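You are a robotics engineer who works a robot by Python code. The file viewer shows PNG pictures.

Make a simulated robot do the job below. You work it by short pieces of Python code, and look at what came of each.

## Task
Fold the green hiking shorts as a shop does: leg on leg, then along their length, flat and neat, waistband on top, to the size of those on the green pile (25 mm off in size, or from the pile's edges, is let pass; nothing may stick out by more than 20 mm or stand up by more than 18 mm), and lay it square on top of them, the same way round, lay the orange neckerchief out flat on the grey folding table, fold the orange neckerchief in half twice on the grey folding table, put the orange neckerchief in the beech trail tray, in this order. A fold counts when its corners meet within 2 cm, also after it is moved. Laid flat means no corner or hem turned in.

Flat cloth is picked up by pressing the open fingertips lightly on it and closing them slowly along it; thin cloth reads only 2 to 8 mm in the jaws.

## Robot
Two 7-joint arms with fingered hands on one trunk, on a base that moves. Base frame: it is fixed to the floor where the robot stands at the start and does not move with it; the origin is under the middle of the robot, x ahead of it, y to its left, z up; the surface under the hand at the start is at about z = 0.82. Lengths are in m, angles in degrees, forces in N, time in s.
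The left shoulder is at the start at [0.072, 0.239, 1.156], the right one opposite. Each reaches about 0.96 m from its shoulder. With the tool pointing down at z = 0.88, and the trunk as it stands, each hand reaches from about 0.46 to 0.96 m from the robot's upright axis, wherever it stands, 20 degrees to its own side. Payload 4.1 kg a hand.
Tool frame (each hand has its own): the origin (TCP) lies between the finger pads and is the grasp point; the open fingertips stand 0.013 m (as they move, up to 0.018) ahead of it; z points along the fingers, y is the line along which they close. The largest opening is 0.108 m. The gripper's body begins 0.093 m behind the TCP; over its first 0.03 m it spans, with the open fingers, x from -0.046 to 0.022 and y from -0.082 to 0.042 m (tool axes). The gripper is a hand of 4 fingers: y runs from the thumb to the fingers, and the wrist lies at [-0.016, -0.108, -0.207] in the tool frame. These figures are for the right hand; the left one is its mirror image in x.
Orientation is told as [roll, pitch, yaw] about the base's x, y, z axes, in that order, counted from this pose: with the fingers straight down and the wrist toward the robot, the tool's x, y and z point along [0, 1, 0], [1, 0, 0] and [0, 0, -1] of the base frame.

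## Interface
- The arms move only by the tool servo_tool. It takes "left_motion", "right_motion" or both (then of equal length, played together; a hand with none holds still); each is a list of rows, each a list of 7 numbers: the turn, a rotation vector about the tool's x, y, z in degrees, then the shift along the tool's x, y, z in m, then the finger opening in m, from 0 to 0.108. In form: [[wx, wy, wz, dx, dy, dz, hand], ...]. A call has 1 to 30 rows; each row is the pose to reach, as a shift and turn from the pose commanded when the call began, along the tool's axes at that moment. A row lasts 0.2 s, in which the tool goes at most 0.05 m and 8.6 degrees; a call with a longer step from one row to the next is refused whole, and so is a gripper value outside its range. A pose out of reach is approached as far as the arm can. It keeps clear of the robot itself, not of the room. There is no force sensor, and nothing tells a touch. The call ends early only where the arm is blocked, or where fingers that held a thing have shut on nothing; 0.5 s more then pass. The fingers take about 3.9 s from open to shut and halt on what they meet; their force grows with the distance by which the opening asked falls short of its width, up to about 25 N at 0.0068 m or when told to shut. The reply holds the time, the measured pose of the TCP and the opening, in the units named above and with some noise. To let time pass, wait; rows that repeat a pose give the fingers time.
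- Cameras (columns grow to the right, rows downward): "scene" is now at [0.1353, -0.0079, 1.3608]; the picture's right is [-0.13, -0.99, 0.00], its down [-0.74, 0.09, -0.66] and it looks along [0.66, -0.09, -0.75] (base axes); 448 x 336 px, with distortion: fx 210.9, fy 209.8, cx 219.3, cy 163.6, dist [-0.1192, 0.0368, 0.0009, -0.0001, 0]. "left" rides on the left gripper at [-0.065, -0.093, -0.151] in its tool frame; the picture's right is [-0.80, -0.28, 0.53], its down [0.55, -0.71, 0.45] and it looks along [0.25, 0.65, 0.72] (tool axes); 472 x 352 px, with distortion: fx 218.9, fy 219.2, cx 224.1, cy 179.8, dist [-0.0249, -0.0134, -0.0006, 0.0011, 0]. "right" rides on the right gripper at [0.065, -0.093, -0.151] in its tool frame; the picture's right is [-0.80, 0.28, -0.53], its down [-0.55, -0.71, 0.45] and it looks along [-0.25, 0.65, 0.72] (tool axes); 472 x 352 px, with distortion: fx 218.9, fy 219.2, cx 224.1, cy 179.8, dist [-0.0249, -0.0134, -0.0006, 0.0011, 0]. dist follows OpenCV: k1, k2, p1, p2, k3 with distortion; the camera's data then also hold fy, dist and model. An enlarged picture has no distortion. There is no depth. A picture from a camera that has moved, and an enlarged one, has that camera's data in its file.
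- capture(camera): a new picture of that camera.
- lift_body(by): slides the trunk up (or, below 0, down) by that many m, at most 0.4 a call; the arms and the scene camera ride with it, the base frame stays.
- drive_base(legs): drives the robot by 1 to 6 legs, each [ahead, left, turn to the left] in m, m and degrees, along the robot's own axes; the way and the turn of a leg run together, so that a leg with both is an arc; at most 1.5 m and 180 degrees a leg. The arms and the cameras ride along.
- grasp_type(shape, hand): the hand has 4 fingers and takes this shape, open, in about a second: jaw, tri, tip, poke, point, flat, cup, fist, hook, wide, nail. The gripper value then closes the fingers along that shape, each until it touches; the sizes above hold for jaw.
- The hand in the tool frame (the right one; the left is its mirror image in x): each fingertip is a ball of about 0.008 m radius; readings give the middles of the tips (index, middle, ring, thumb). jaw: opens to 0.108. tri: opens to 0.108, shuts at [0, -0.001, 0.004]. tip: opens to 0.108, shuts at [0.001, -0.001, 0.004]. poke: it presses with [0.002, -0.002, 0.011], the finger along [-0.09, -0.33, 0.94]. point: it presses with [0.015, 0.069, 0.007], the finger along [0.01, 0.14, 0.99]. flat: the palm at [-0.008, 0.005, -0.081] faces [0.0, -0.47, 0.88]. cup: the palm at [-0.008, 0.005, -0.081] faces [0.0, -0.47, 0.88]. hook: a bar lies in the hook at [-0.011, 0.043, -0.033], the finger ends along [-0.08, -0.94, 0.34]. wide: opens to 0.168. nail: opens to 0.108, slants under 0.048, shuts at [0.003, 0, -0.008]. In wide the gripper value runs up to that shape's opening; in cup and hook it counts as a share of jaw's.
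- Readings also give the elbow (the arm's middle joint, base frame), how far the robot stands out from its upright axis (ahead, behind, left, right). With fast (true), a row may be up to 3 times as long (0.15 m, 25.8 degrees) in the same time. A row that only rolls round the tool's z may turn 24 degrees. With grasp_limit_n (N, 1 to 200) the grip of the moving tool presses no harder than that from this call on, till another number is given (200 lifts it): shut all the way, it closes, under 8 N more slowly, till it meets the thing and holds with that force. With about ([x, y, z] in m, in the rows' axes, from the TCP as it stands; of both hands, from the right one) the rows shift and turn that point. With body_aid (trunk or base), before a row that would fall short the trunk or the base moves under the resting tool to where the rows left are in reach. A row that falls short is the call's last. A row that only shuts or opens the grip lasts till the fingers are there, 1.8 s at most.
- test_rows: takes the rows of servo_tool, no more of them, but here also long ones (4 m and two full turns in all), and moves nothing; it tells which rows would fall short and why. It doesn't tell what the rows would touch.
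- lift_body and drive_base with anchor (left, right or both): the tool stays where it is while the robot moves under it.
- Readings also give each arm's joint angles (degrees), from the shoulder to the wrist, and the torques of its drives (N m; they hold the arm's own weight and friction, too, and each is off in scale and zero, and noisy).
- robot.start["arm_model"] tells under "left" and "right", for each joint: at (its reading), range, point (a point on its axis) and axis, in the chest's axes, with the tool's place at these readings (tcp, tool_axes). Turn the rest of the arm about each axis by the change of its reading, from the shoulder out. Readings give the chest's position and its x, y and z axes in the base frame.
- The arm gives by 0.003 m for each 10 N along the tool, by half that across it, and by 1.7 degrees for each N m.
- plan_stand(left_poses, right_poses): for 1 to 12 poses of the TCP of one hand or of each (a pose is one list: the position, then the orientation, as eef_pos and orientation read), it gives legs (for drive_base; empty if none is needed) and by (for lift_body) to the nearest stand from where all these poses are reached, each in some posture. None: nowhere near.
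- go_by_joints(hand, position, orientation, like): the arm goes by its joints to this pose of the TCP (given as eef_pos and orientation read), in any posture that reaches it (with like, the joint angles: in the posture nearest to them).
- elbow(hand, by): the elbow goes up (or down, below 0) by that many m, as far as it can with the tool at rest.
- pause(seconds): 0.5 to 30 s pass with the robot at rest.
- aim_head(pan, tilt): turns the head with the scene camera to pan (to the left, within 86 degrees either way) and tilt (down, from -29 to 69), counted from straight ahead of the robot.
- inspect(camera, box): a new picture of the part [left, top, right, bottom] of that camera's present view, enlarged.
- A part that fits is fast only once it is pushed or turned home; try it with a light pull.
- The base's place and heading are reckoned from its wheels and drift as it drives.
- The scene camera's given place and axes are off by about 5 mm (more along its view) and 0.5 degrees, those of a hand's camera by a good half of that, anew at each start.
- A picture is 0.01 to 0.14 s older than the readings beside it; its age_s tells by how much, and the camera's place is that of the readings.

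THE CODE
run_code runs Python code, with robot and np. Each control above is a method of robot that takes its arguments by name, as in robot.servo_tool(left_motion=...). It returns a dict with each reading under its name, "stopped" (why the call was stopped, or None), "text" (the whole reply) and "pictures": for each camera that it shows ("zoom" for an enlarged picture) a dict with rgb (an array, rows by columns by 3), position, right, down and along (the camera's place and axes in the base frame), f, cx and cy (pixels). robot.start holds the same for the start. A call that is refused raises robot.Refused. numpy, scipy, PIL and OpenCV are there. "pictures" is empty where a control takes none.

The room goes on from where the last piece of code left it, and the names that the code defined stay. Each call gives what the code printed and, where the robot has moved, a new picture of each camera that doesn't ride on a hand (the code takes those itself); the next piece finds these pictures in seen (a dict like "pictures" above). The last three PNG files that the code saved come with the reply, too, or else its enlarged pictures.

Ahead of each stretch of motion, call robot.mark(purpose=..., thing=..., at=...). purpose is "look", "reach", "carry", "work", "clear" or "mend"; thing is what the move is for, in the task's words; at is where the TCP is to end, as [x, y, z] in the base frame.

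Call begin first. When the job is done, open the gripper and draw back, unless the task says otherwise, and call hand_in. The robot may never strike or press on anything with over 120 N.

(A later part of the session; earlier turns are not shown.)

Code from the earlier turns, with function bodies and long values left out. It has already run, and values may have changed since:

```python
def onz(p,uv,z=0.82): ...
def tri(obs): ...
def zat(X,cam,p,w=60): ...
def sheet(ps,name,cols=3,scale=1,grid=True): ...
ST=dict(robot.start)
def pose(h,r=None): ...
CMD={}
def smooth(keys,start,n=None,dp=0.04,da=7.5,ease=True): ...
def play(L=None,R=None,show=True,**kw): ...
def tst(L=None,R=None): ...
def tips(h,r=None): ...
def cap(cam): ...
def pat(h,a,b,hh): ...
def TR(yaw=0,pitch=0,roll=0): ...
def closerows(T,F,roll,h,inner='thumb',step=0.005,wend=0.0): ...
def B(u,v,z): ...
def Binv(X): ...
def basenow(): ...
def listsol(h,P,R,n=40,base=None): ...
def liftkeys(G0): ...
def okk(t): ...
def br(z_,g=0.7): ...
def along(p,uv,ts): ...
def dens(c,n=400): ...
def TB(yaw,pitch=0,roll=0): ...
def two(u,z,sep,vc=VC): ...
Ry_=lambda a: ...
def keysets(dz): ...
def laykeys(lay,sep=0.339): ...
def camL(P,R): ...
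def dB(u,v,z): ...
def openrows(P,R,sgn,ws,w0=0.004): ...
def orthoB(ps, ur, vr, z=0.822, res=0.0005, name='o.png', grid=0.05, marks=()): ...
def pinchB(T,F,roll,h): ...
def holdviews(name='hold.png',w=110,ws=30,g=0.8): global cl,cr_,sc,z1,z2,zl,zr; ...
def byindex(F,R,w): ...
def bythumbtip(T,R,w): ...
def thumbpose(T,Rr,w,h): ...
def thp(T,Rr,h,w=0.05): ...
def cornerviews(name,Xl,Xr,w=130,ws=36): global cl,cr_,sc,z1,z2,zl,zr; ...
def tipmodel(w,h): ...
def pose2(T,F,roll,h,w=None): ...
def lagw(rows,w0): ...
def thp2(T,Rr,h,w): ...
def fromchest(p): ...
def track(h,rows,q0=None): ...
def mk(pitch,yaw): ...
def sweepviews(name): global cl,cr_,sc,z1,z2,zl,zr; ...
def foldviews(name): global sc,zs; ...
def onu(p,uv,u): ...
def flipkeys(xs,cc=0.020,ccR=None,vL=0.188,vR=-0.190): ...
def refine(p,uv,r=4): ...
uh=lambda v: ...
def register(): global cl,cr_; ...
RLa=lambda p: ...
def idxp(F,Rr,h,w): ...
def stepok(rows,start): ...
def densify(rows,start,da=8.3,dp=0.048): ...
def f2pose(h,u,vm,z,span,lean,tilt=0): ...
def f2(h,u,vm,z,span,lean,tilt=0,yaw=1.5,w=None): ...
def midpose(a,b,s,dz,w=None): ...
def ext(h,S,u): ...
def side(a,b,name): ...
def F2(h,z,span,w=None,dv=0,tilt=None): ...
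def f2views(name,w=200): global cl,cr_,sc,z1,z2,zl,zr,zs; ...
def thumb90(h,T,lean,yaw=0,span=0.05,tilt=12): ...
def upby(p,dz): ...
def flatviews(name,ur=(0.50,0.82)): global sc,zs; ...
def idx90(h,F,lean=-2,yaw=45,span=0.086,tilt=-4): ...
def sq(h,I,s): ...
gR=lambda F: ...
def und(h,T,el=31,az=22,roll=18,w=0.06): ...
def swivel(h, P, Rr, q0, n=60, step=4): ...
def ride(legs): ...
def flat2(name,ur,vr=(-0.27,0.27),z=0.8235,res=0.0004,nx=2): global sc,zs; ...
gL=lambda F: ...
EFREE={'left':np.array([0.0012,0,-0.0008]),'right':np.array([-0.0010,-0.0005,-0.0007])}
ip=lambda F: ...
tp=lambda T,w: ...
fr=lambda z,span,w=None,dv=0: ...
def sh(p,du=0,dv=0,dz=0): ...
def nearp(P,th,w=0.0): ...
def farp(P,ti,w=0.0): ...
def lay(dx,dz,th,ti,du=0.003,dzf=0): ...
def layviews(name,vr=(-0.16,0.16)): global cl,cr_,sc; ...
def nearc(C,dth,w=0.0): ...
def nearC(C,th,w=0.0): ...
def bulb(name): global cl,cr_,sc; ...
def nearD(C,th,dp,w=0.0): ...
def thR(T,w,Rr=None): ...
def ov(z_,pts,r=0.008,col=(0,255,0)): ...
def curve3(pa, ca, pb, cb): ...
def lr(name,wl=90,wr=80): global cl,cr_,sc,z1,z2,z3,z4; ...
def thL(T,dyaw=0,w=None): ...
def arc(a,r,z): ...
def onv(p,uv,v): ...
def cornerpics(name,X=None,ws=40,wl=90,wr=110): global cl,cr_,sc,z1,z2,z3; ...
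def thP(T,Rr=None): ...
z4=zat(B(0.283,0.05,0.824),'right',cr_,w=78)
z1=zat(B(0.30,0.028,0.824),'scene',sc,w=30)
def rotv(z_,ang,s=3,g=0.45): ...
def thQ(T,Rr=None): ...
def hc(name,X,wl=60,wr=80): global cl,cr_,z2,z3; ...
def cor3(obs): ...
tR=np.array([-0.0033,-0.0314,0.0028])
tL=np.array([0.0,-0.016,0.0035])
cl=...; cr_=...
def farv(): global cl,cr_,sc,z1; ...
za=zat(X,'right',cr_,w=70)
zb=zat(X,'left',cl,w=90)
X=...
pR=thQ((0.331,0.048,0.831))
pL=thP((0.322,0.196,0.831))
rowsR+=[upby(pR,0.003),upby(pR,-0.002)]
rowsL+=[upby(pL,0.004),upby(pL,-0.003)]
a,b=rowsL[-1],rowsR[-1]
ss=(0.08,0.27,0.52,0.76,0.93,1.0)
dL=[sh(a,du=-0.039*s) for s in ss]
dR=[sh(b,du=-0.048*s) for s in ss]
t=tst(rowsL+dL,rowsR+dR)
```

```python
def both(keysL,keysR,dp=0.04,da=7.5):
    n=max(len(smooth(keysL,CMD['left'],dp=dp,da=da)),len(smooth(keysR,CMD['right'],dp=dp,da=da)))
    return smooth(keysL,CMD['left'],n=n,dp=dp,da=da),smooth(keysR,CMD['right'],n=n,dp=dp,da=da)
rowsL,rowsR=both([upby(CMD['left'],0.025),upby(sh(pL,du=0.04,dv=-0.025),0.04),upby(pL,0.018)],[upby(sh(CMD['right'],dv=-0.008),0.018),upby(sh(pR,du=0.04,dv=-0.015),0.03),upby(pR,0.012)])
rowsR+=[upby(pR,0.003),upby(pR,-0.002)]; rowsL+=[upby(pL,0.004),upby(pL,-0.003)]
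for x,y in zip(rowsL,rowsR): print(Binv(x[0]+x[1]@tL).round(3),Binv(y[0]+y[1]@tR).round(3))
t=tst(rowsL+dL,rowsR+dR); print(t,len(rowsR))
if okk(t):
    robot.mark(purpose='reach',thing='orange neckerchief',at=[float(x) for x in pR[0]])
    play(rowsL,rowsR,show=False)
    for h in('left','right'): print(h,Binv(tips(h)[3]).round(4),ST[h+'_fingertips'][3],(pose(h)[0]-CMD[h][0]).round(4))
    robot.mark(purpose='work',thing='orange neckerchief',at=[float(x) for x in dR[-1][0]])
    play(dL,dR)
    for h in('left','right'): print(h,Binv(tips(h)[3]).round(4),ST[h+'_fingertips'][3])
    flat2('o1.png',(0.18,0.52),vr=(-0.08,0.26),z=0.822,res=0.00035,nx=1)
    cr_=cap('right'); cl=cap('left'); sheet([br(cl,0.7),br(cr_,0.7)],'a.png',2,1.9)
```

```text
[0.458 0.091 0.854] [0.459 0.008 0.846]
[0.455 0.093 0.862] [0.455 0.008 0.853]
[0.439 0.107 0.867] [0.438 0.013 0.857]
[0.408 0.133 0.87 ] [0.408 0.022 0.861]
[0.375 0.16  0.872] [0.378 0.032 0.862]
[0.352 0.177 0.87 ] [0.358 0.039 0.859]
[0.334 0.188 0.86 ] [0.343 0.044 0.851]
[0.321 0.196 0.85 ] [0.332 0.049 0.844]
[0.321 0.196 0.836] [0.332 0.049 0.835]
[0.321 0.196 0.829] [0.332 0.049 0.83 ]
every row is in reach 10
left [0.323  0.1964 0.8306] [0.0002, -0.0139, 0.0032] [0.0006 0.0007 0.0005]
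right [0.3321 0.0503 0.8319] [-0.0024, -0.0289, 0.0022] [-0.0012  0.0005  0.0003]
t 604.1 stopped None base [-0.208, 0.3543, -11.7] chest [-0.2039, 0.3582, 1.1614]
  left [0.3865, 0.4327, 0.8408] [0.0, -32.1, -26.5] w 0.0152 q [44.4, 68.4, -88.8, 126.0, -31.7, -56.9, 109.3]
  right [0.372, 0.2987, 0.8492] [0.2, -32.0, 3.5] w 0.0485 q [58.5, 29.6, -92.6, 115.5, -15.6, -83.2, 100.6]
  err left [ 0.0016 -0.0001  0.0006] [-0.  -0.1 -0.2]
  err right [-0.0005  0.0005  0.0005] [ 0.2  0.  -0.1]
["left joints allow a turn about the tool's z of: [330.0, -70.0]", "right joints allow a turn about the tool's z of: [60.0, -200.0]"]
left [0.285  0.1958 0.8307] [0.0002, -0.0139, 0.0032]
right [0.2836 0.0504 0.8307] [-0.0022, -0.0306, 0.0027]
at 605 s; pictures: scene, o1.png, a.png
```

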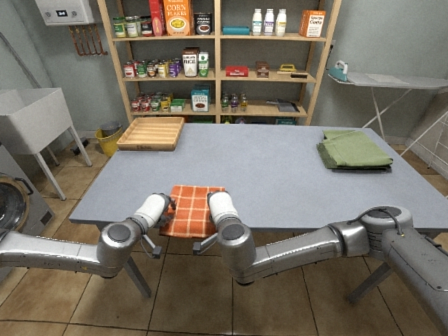

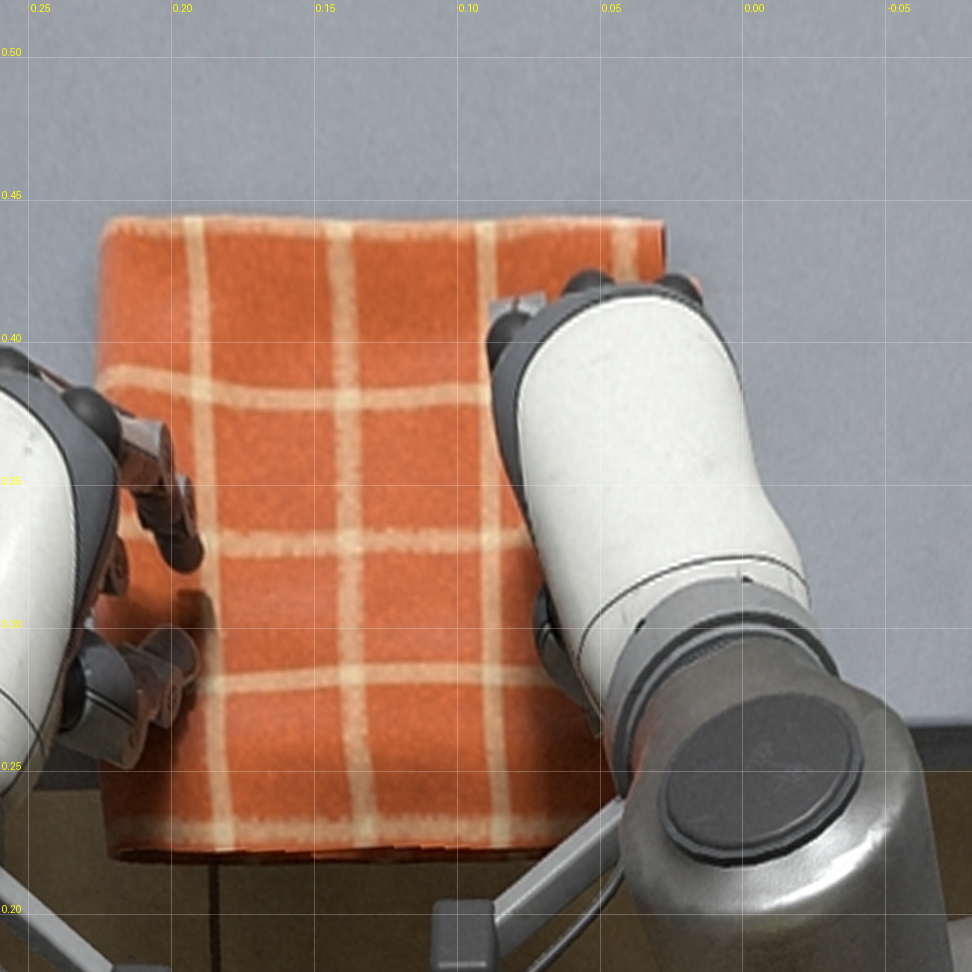

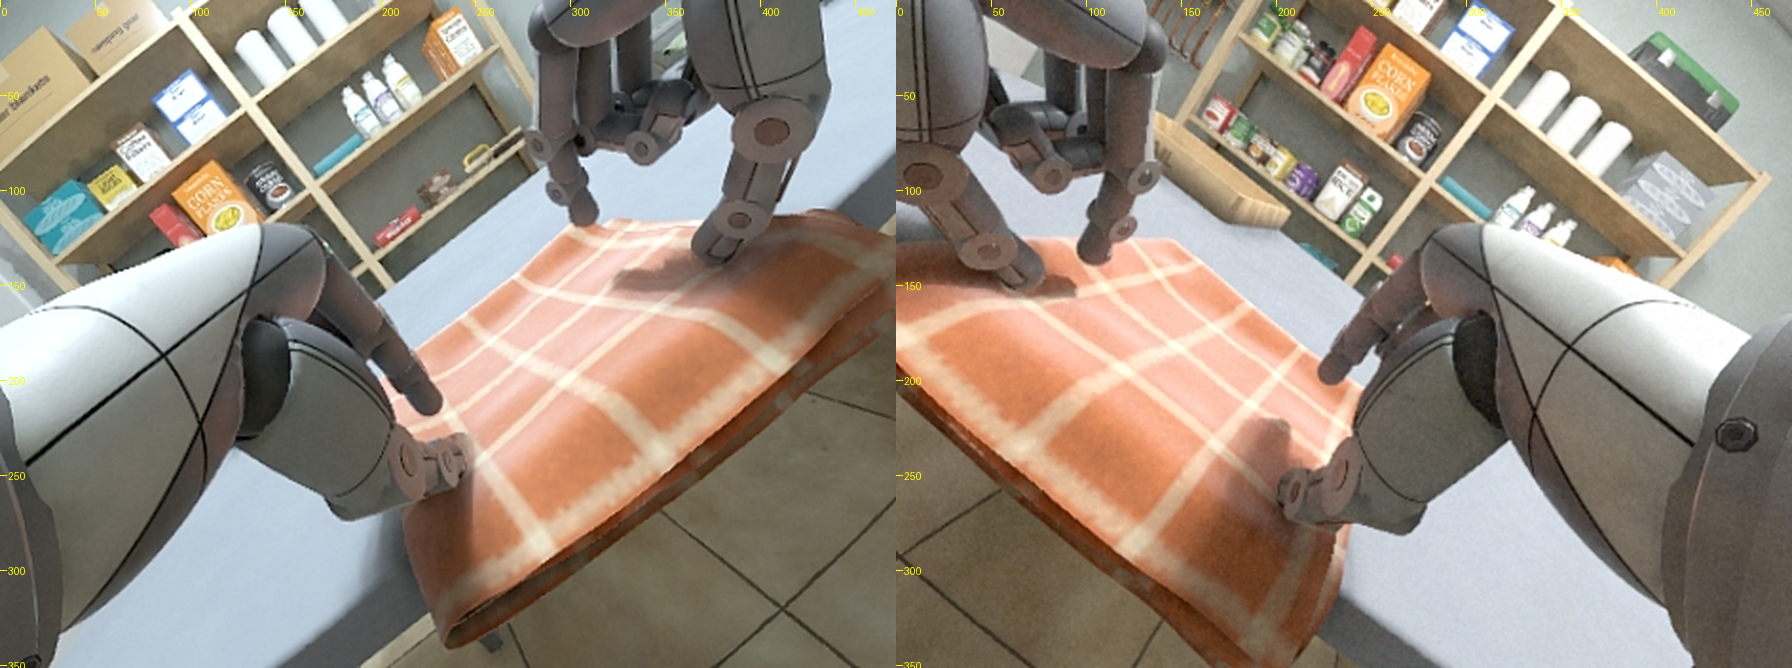

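```python
RGL=TB(-28,70,0); RGR=TB(22,70,0)
tRo=np.array([-0.003,-0.031,0.0025]); tLo=np.array([0.003,-0.031,0.0025])
def hL(T,Rr=None,w=0.047,t=None):
    Rr=RGL if Rr is None else Rr
    return (B(*T)-Rr@(tLo if t is None else t)-EFREE['left'],Rr,w)
def hR(T,Rr=None,w=0.047,t=None):
    Rr=RGR if Rr is None else Rr
    return (B(*T)-Rr@(tRo if t is None else t)-EFREE['right'],Rr,w)
kL=[upby(CMD['left'],0.016),hL((0.225,0.165,0.852),TB(-20,48,0),0.032,np.array([0.001,-0.024,0.003])),hL((0.205,0.125,0.815),TB(-26,64,0),0.043),hL((0.208,0.108,0.790))]
kR=[upby(CMD['right'],0.016),hR((0.222,0.035,0.852),TB(18,48,0)),hR((0.202,0.022,0.815),TB(21,64,0)),hR((0.200,0.012,0.785))]
rowsL,rowsR=both(kL,kR)
for h,rr in(('right',rowsR),('left',rowsL)):
    for r_,(q,lo,el) in zip(rr,track(h,rr)): print(Binv(r_[0]+r_[1]@tipmodel(r_[2],h)[0]).round(3),round(r_[2],3),q.round(0),round(lo,3),Binv(el).round(3))
t=tst(rowsL,rowsR); print(t,len(rowsR))
if okk(t):
    robot.mark(purpose='mend',thing='orange neckerchief',at=[float(x) for x in rowsR[-1][0]])
    play(rowsL,rowsR)
    for h in('left','right'): print(h,Binv(tips(h)[3]).round(4),ST[h+'_fingertips'][3])
    cornerpics('a.png',X=B(0.243,0.045,0.805),ws=40,wl=130,wr=130)
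```

```text
[0.284 0.049 0.847] 0.047 [ 60.  30. -92. 117. -15. -84. 100.] 0.87 [ 0.143 -0.345  0.999]
[0.266 0.045 0.852] 0.047 [ 58.  30. -94. 119. -23. -86. 101.] 0.857 [ 0.136 -0.352  0.99 ]
[0.231 0.038 0.853] 0.047 [ 55.  30. -99. 122. -36. -91. 102.] 0.834 [ 0.122 -0.36   0.972]
[0.214 0.033 0.846] 0.047 [  53.   31. -103.  119.  -48.  -91.  106.] 0.798 [ 0.11  -0.366  0.957]
[0.206 0.026 0.827] 0.047 [  50.   31. -107.  114.  -59.  -91.  111.] 0.752 [ 0.098 -0.371  0.944]
[0.202 0.02  0.808] 0.047 [  48.   31. -109.  108.  -67.  -92.  116.] 0.714 [ 0.089 -0.373  0.934]
[0.201 0.013 0.786] 0.047 [  47.   30. -111.  102.  -72.  -93.  122.] 0.679 [ 0.08  -0.374  0.924]
[0.282 0.196 0.848] 0.016 [ 45.  70. -88. 128. -31. -57. 109.] 0.905 [-0.002  0.563  1.079]
[0.264 0.188 0.853] 0.022 [ 41.  70. -87. 129. -41. -58. 112.] 0.894 [-0.014  0.566  1.067]
[0.231 0.17  0.854] 0.03 [ 36.  68. -87. 130. -54. -61. 115.] 0.872 [-0.027  0.564  1.041]
[0.214 0.152 0.846] 0.036 [ 32.  65. -87. 126. -67. -63. 120.] 0.836 [-0.034  0.557  1.014]
[0.206 0.133 0.828] 0.041 [ 30.  61. -87. 119. -79. -64. 126.] 0.791 [-0.036  0.543  0.986]
[0.205 0.119 0.811] 0.044 [ 29.  57. -87. 113. -87. -66. 132.] 0.754 [-0.032  0.528  0.965]
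[0.207 0.107 0.791] 0.047 [ 29.  53. -88. 107. -93. -68. 137.] 0.719 [-0.028  0.513  0.947]
every row is in reach 7
t 606.9 stopped None base [-0.208, 0.3543, -11.7] chest [-0.2038, 0.3577, 1.1614]
  left [0.2894, 0.359, 0.8194] [0.2, -70.0, -39.3] w 0.0442 q [30.3, 52.7, -89.7, 106.0, -92.6, -69.9, 136.5]
  right [0.2662, 0.2787, 0.8146] [-0.1, -70.2, 10.7] w 0.0482 q [46.4, 30.3, -110.9, 101.5, -72.9, -93.7, 122.1]
  err left [ 0.0013  0.0002 -0.0014] [ 0.1 -0.   0.2]
  err right [-0.0005 -0.0001 -0.0011] [ 0.  -0.2 -0.1]
["left joints allow a turn about the tool's z of: [110.0, -180.0]", "right joints allow a turn about the tool's z of: [130.0, -180.0]"]
left [0.2084 0.108  0.7889] [0.003, -0.0313, 0.0031]
right [0.2011 0.0122 0.7842] [-0.0036, -0.0312, 0.003]
at 607 s; pictures: scene, a.png
```

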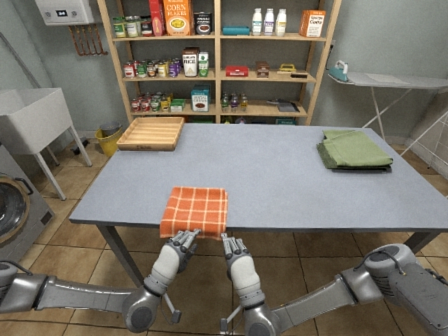

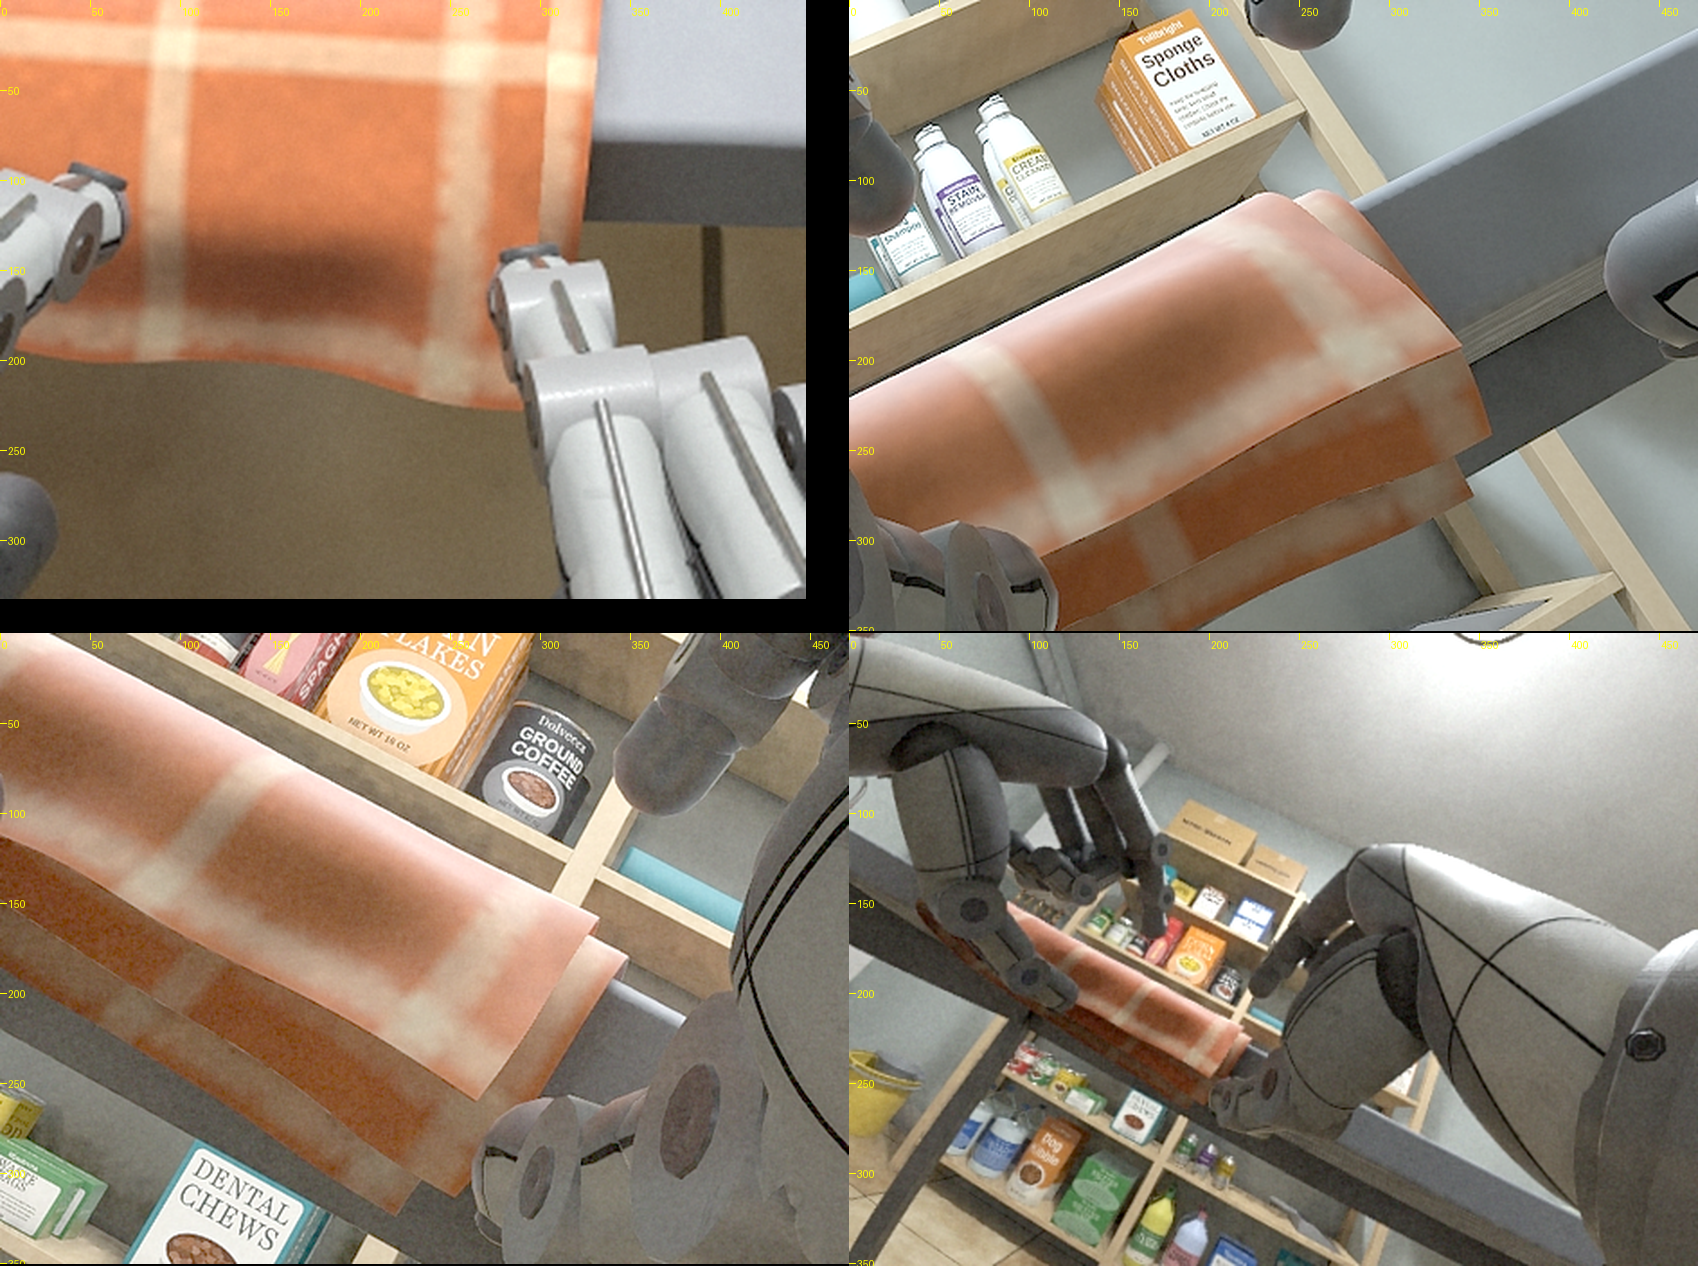

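```python
c2=cor3({'TR':((340,192),(264,260)),'LL':((357,241),(254,313)),'TL':((347,274),(221,323)),'TRhem stripe':((135,296),(78,154)),'LL hem stripe':((183,318),(85,212)),'TL hem stripe':((170,372),(65,232))})
flat2('o1.png',(0.18,0.52),vr=(-0.08,0.26),z=0.822,res=0.00035,nx=1)
print('edge',[Binv(onz(z1,np.array(uv,float),0.82)).round(4) for uv in((340,76),(440,79))],'bottom',[onu(z1,uv,0.2645).round(4) for uv in((340,122),)])
```

```text
TR [0.2322 0.0272 0.7879] [array([1. , 1.7]), array([ 1. , -1.6])]
LL [0.2469 0.0238 0.7754] [array([0.7, 1.2]), array([ 0.7, -1.1])]
TL [0.2489 0.0306 0.7693] [array([0.9, 1.6]), array([ 1. , -1.5])]
TRhem stripe [0.2383 0.0865 0.7894] [array([0.7, 1.5]), array([ 0.9, -1.2])]
LL hem stripe [0.243  0.0773 0.7784] [array([2.9, 5.8]), array([ 3.4, -4.9])]
TL hem stripe [0.2591 0.0839 0.7695] [array([-0.1, -0.3]), array([-0.2,  0.2])]
edge [array([0.2657, 0.0134, 0.82  ]), array([ 0.2665, -0.0162,  0.82  ])] bottom [array([0.2645, 0.0129, 0.7985])]
at 607 s; pictures: o1.png
```

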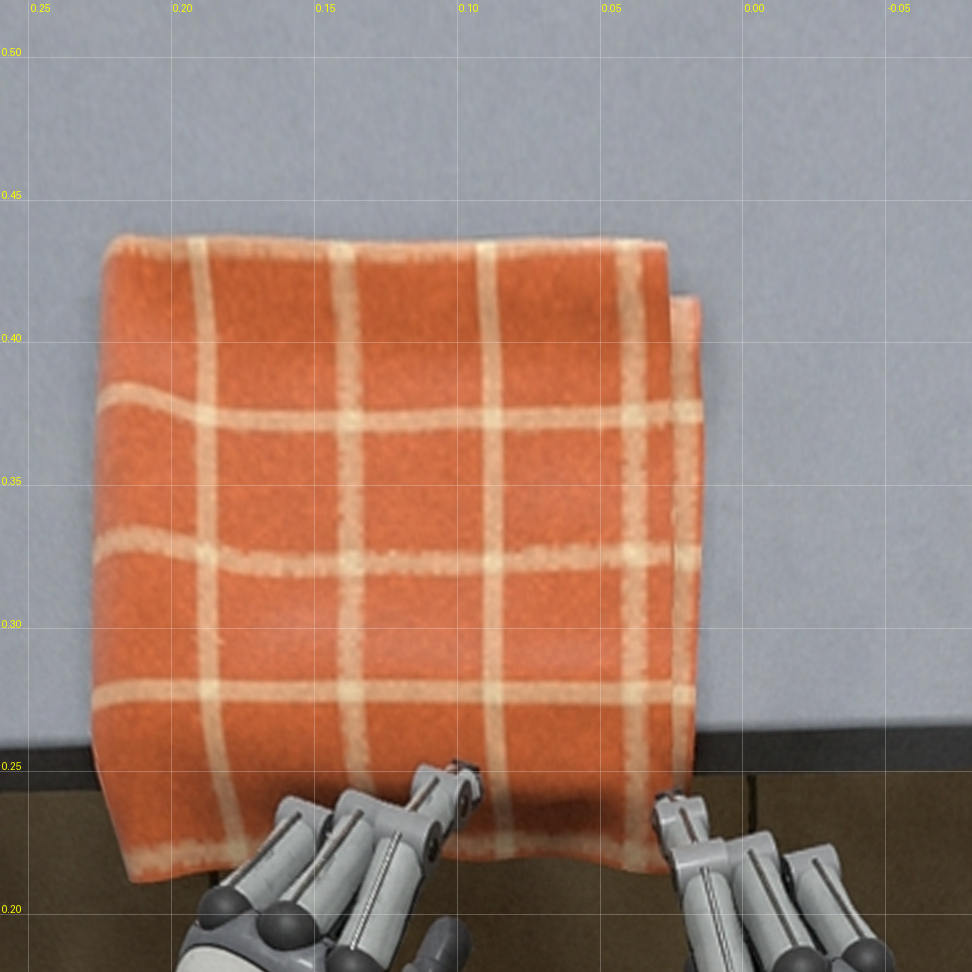

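```python
rowsL,rowsR=both([hL((0.224,0.100,0.7745))],[hR((0.227,0.037,0.773))],dp=0.02)
play(rowsL,rowsR)
for h in('left','right'): print(h,Binv(tips(h)[3]).round(4),ST[h+'_fingertips'][3])
cornerpics('a.png',X=B(0.24,0.045,0.79),ws=40,wl=130,wr=130)
flat2('o1.png',(0.18,0.52),vr=(-0.08,0.26),z=0.822,res=0.00035,nx=1)
```

```text
t 608.0 stopped None base [-0.208, 0.3543, -11.7] chest [-0.2038, 0.358, 1.1614]
  left [0.3037, 0.3475, 0.8048] [0.1, -69.9, -39.3] w 0.0442 q [31.0, 50.2, -89.2, 101.8, -92.5, -69.1, 138.3]
  right [0.2973, 0.2984, 0.8021] [-0.2, -70.0, 10.7] w 0.0482 q [46.8, 26.8, -108.6, 95.3, -70.7, -90.8, 124.4]
  err left [ 0.0015 -0.0003 -0.0005] [0.1 0.1 0.1]
  err right [-0.0008  0.0004 -0.0016] [-0.1 -0.  -0.2]
["left joints allow a turn about the tool's z of: [280.0, -180.0]", "right joints allow a turn about the tool's z of: [120.0, -180.0]"]
left [0.2247 0.0996 0.7743] [0.003, -0.0313, 0.0031]
right [0.2276 0.0375 0.7718] [-0.0036, -0.0312, 0.003]
at 608 s; pictures: scene, a.png, o1.png
```

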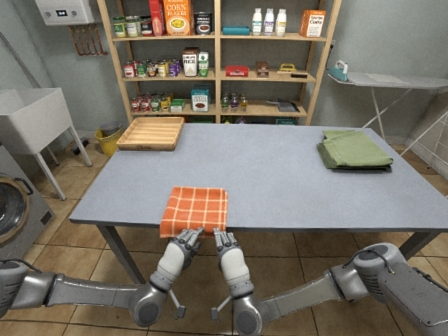

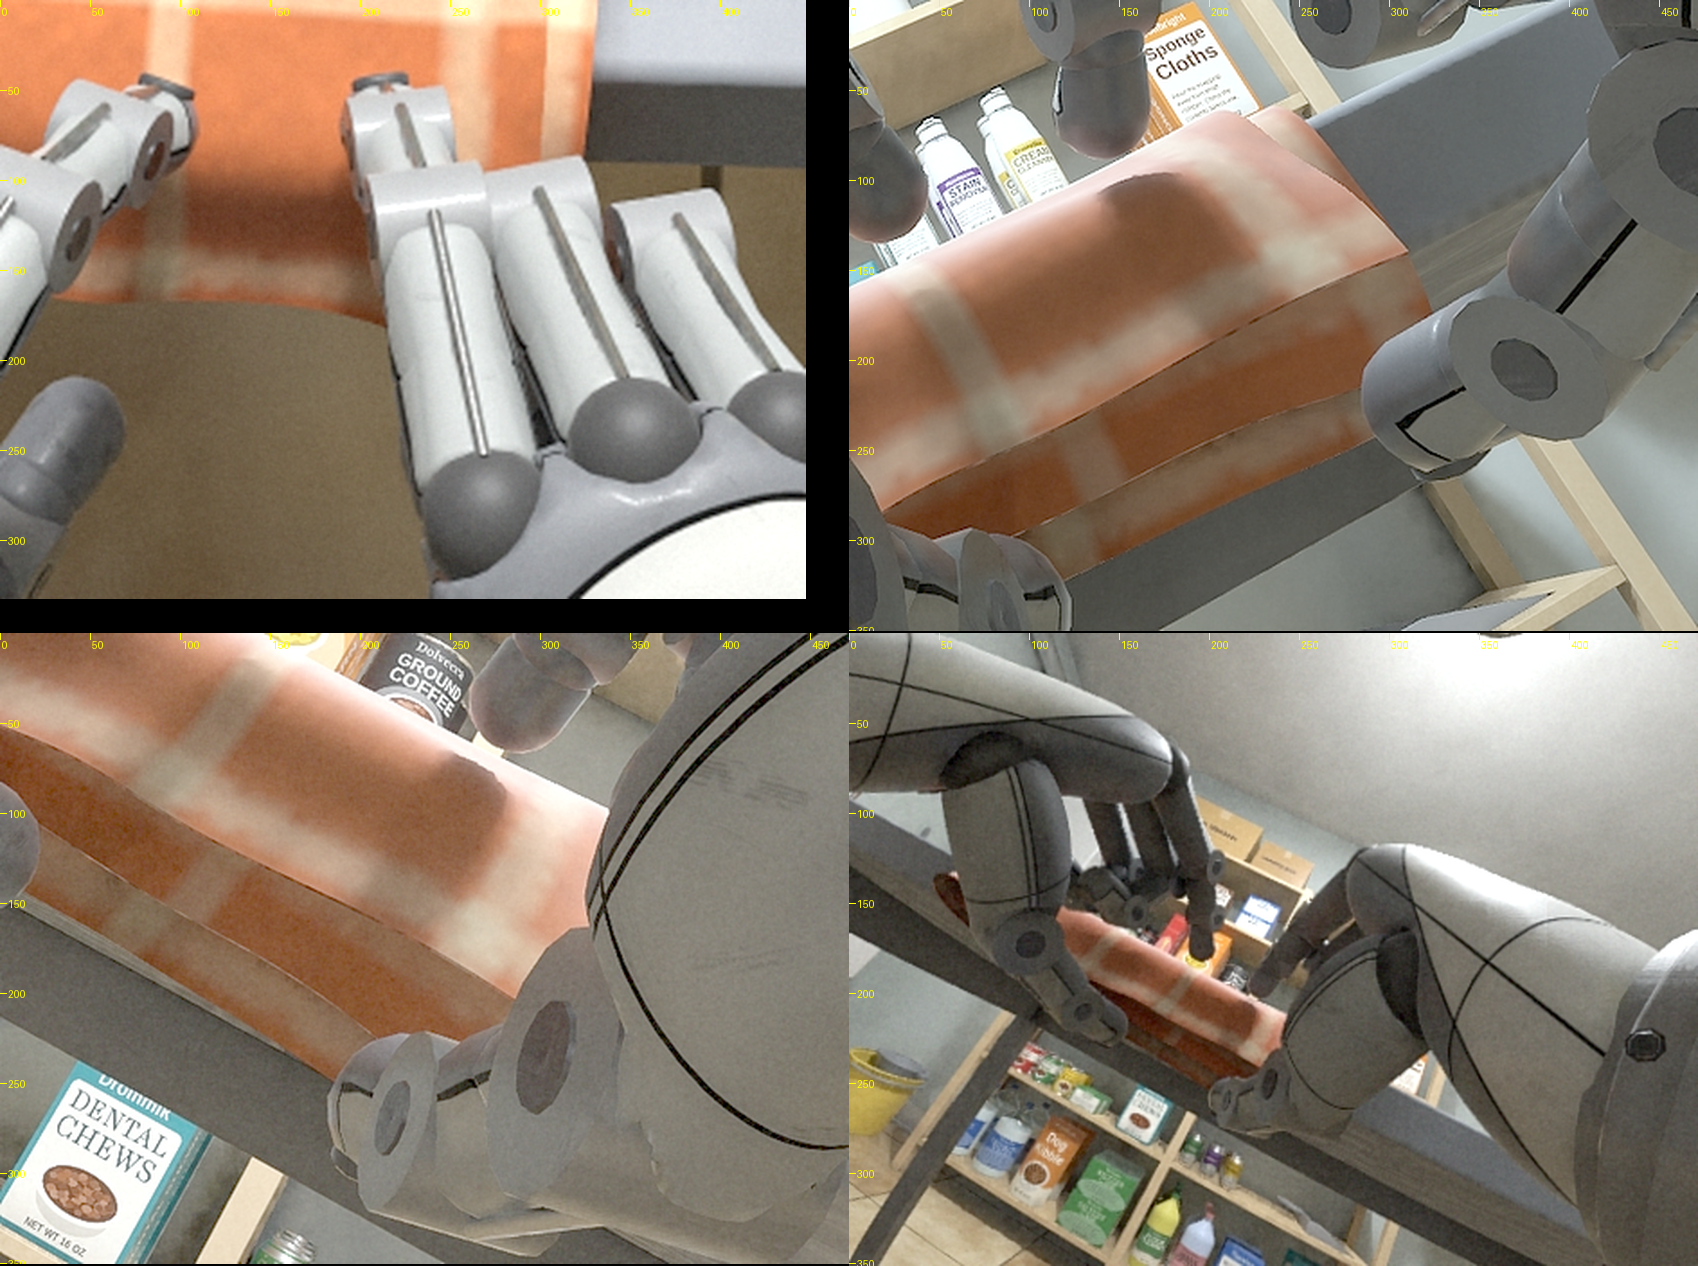

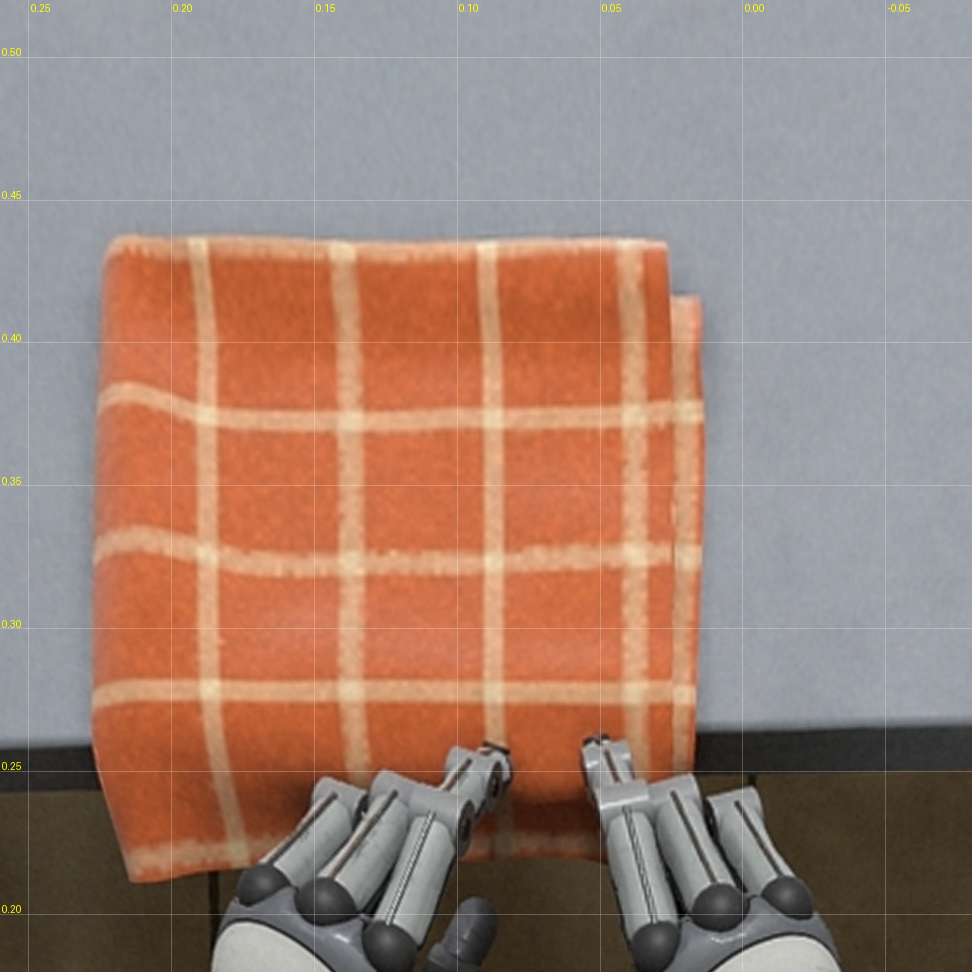

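```python
pts=[(0.233,0.039,0.7785),(0.241,0.041,0.780),(0.248,0.043,0.780),(0.2485,0.043,0.781),(0.2425,0.043,0.788),(0.2365,0.043,0.798),(0.233,0.043,0.808),(0.2315,0.043,0.8155)]
rows=[hR(p) for p in pts]
t=tst(None,rows); print(t)
if okk(t):
    robot.mark(purpose='mend',thing='orange neckerchief',at=[float(x) for x in rows[-1][0]])
    play(None,rows)
    print(Binv(tips('right')[3]).round(4))
    cornerpics('a.png',X=B(0.235,0.045,0.815),ws=40,wl=130,wr=130)
```

```text
every row is in reach
t 610.0 stopped None base [-0.208, 0.3543, -11.7] chest [-0.2038, 0.3579, 1.1614]
  left [0.3035, 0.3481, 0.8047] [0.2, -69.8, -39.4] w 0.0442 q [30.9, 50.3, -89.2, 101.9, -92.5, -69.0, 138.3]
  right [0.3027, 0.3036, 0.8446] [-0.2, -69.8, 10.7] w 0.0482 q [50.0, 28.0, -107.3, 101.9, -67.8, -90.9, 119.7]
  err right [-0.001   0.0006 -0.0016] [-0.1  0.2 -0.2]
["right joints allow a turn about the tool's z of: [120.0, -170.0]"]
[0.2318 0.0436 0.8143]
at 611 s; pictures: scene, a.png
```

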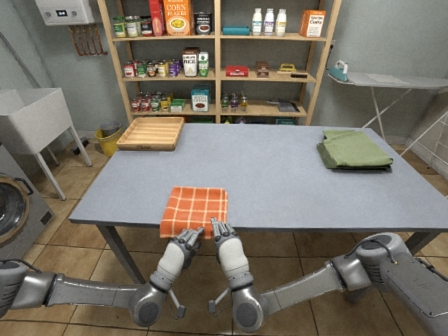

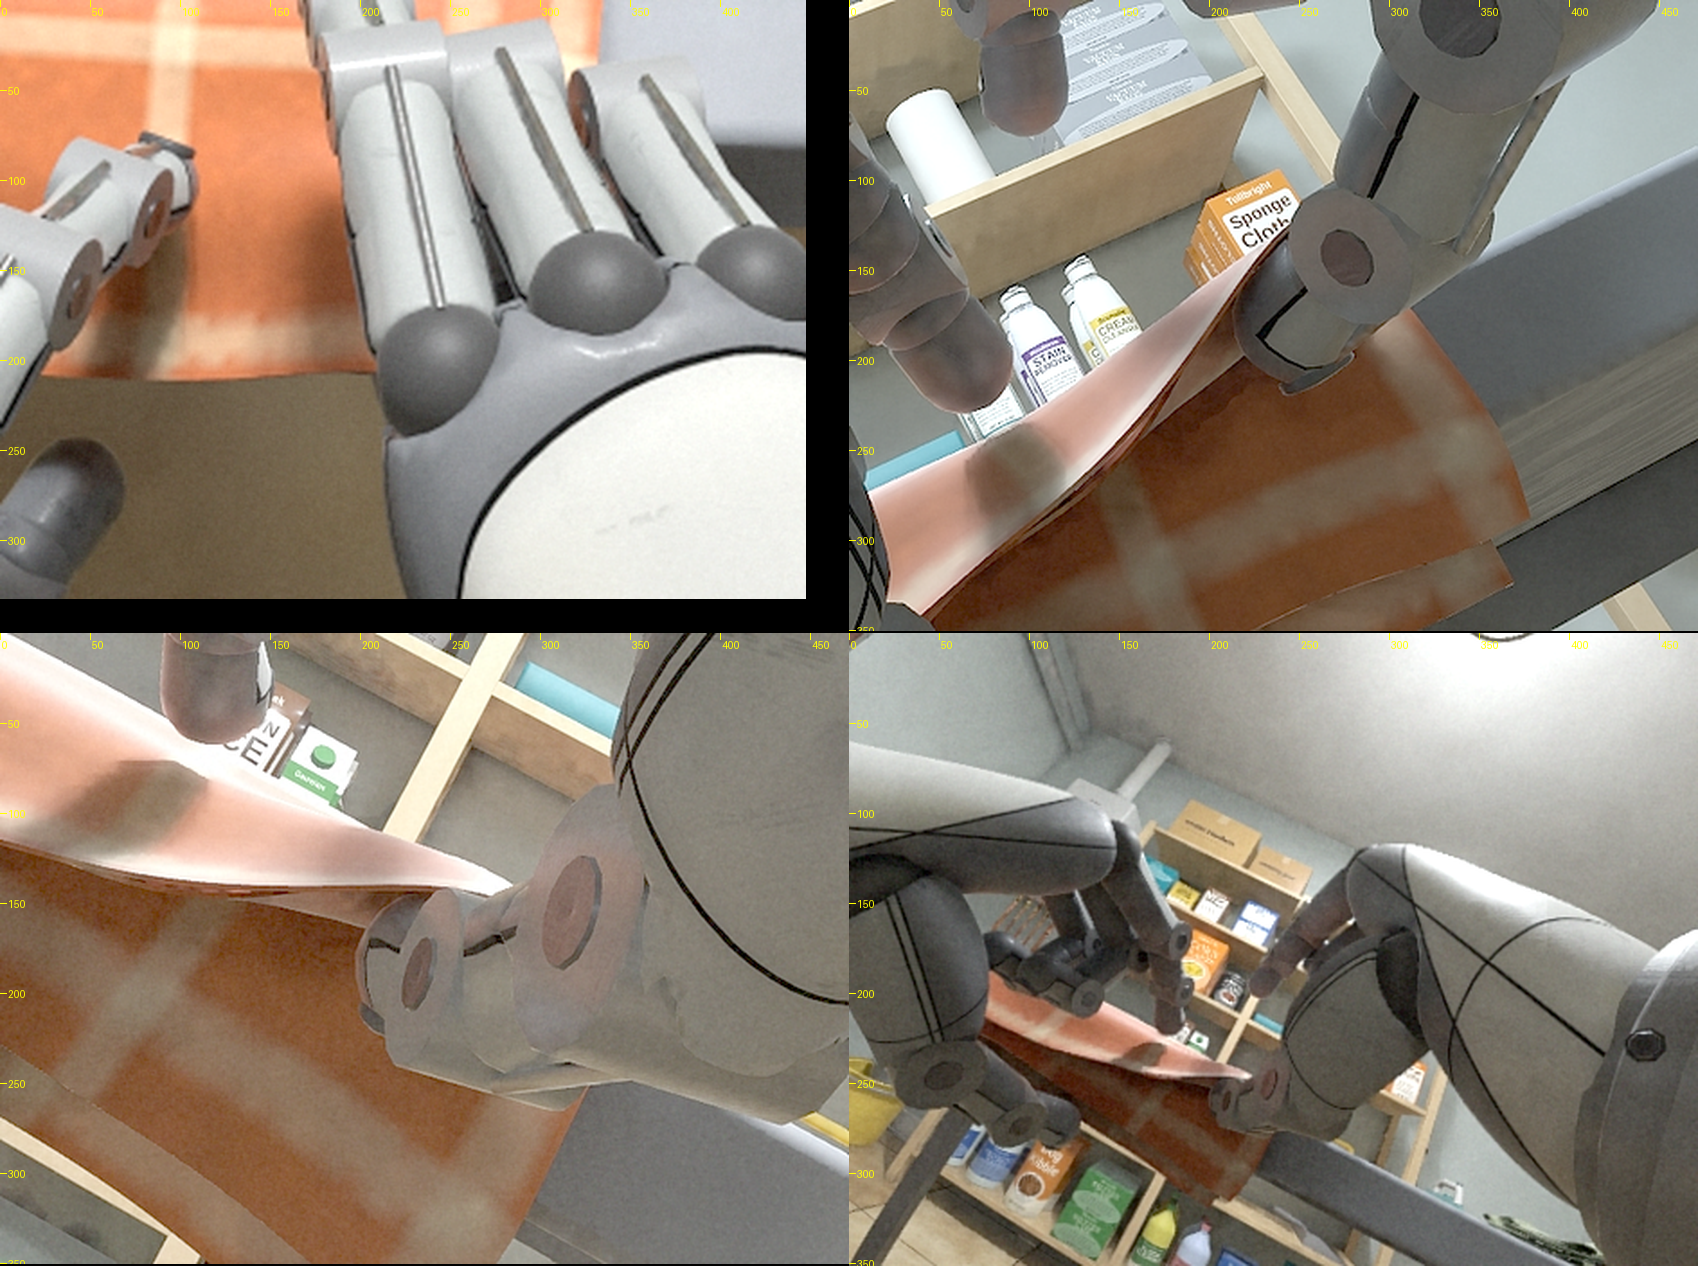

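```python
def tRw(w): 
    return np.array([0.001,-0.0073,0.003])+(tRo-np.array([0.001,-0.0073,0.003]))*w/0.047
def tLw(w): return tRw(w)*np.array([-1,1,1])
def hRw(T,w,Rr=None): return hR(T,Rr,float(w),tRw(w))
def hLw(T,w,Rr=None): return hL(T,Rr,float(w),tLw(w))
T0=np.array((0.2315,0.043,0.8165))
rowsR=[hRw(T0,w) for w in np.linspace(0.0418,0,9)]+[hRw(T0,0)]*2
T1=T0+np.array((0.005,0.001,0.020))
rowsR+=[hRw(T0+(T1-T0)*s,0) for s in(0.3,0.7,1.0)]
rowsL=[CMD['left']]*11+[hL((0.228,0.097,0.779)),hL((0.238,0.093,0.786)),hL((0.246,0.090,0.797)),hL((0.250,0.089,0.807)),hL((0.2525,0.089,0.809))]
t=tst(rowsL,rowsR); print(t)
if okk(t):
    play(None,rowsR[:11],grasp_limit_n=15,show=False)
    play(rowsL[11:],rowsR[11:])
    for h in('left','right'): print(h,[Binv(tips(h)[i]).round(4) for i in(0,3)],ST[h+'_fingertips'][3])
    cornerpics('a.png',X=B(0.235,0.045,0.825),ws=40,wl=130,wr=130)
    flat2('o1.png',(0.18,0.52),vr=(-0.08,0.26),z=0.822,res=0.00035,nx=1)
```

```text
every row is in reach
t 615.0 stopped None base [-0.208, 0.3543, -11.7] chest [-0.2035, 0.3578, 1.1609]
  left [0.3295, 0.3316, 0.8387] [0.2, -69.8, -39.4] w 0.0446 q [34.8, 50.8, -87.7, 104.6, -87.5, -66.3, 135.8]
  right [0.3005, 0.2975, 0.8435] [-0.2, -69.9, 10.7] w 0.0 q [49.9, 28.8, -107.6, 102.3, -68.3, -91.1, 120.1]
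  err left [ 0.0015  0.0002 -0.0011] [0.2 0.1 0.1]
  err right [-0.0006  0.     -0.0016] [-0.1  0.1 -0.2]
["left joints allow a turn about the tool's z of: [290.0, -170.0]", "right joints allow a turn about the tool's z of: [130.0, -170.0]"]
left [array([0.271 , 0.0756, 0.8669]), array([0.2531, 0.0891, 0.8083])] [0.003, -0.0313, 0.0031]
right [array([0.2405, 0.047 , 0.8461]), array([0.2367, 0.0439, 0.8317])] [0.0004, -0.0111, 0.004]
at 615 s; pictures: scene, a.png, o1.png
```

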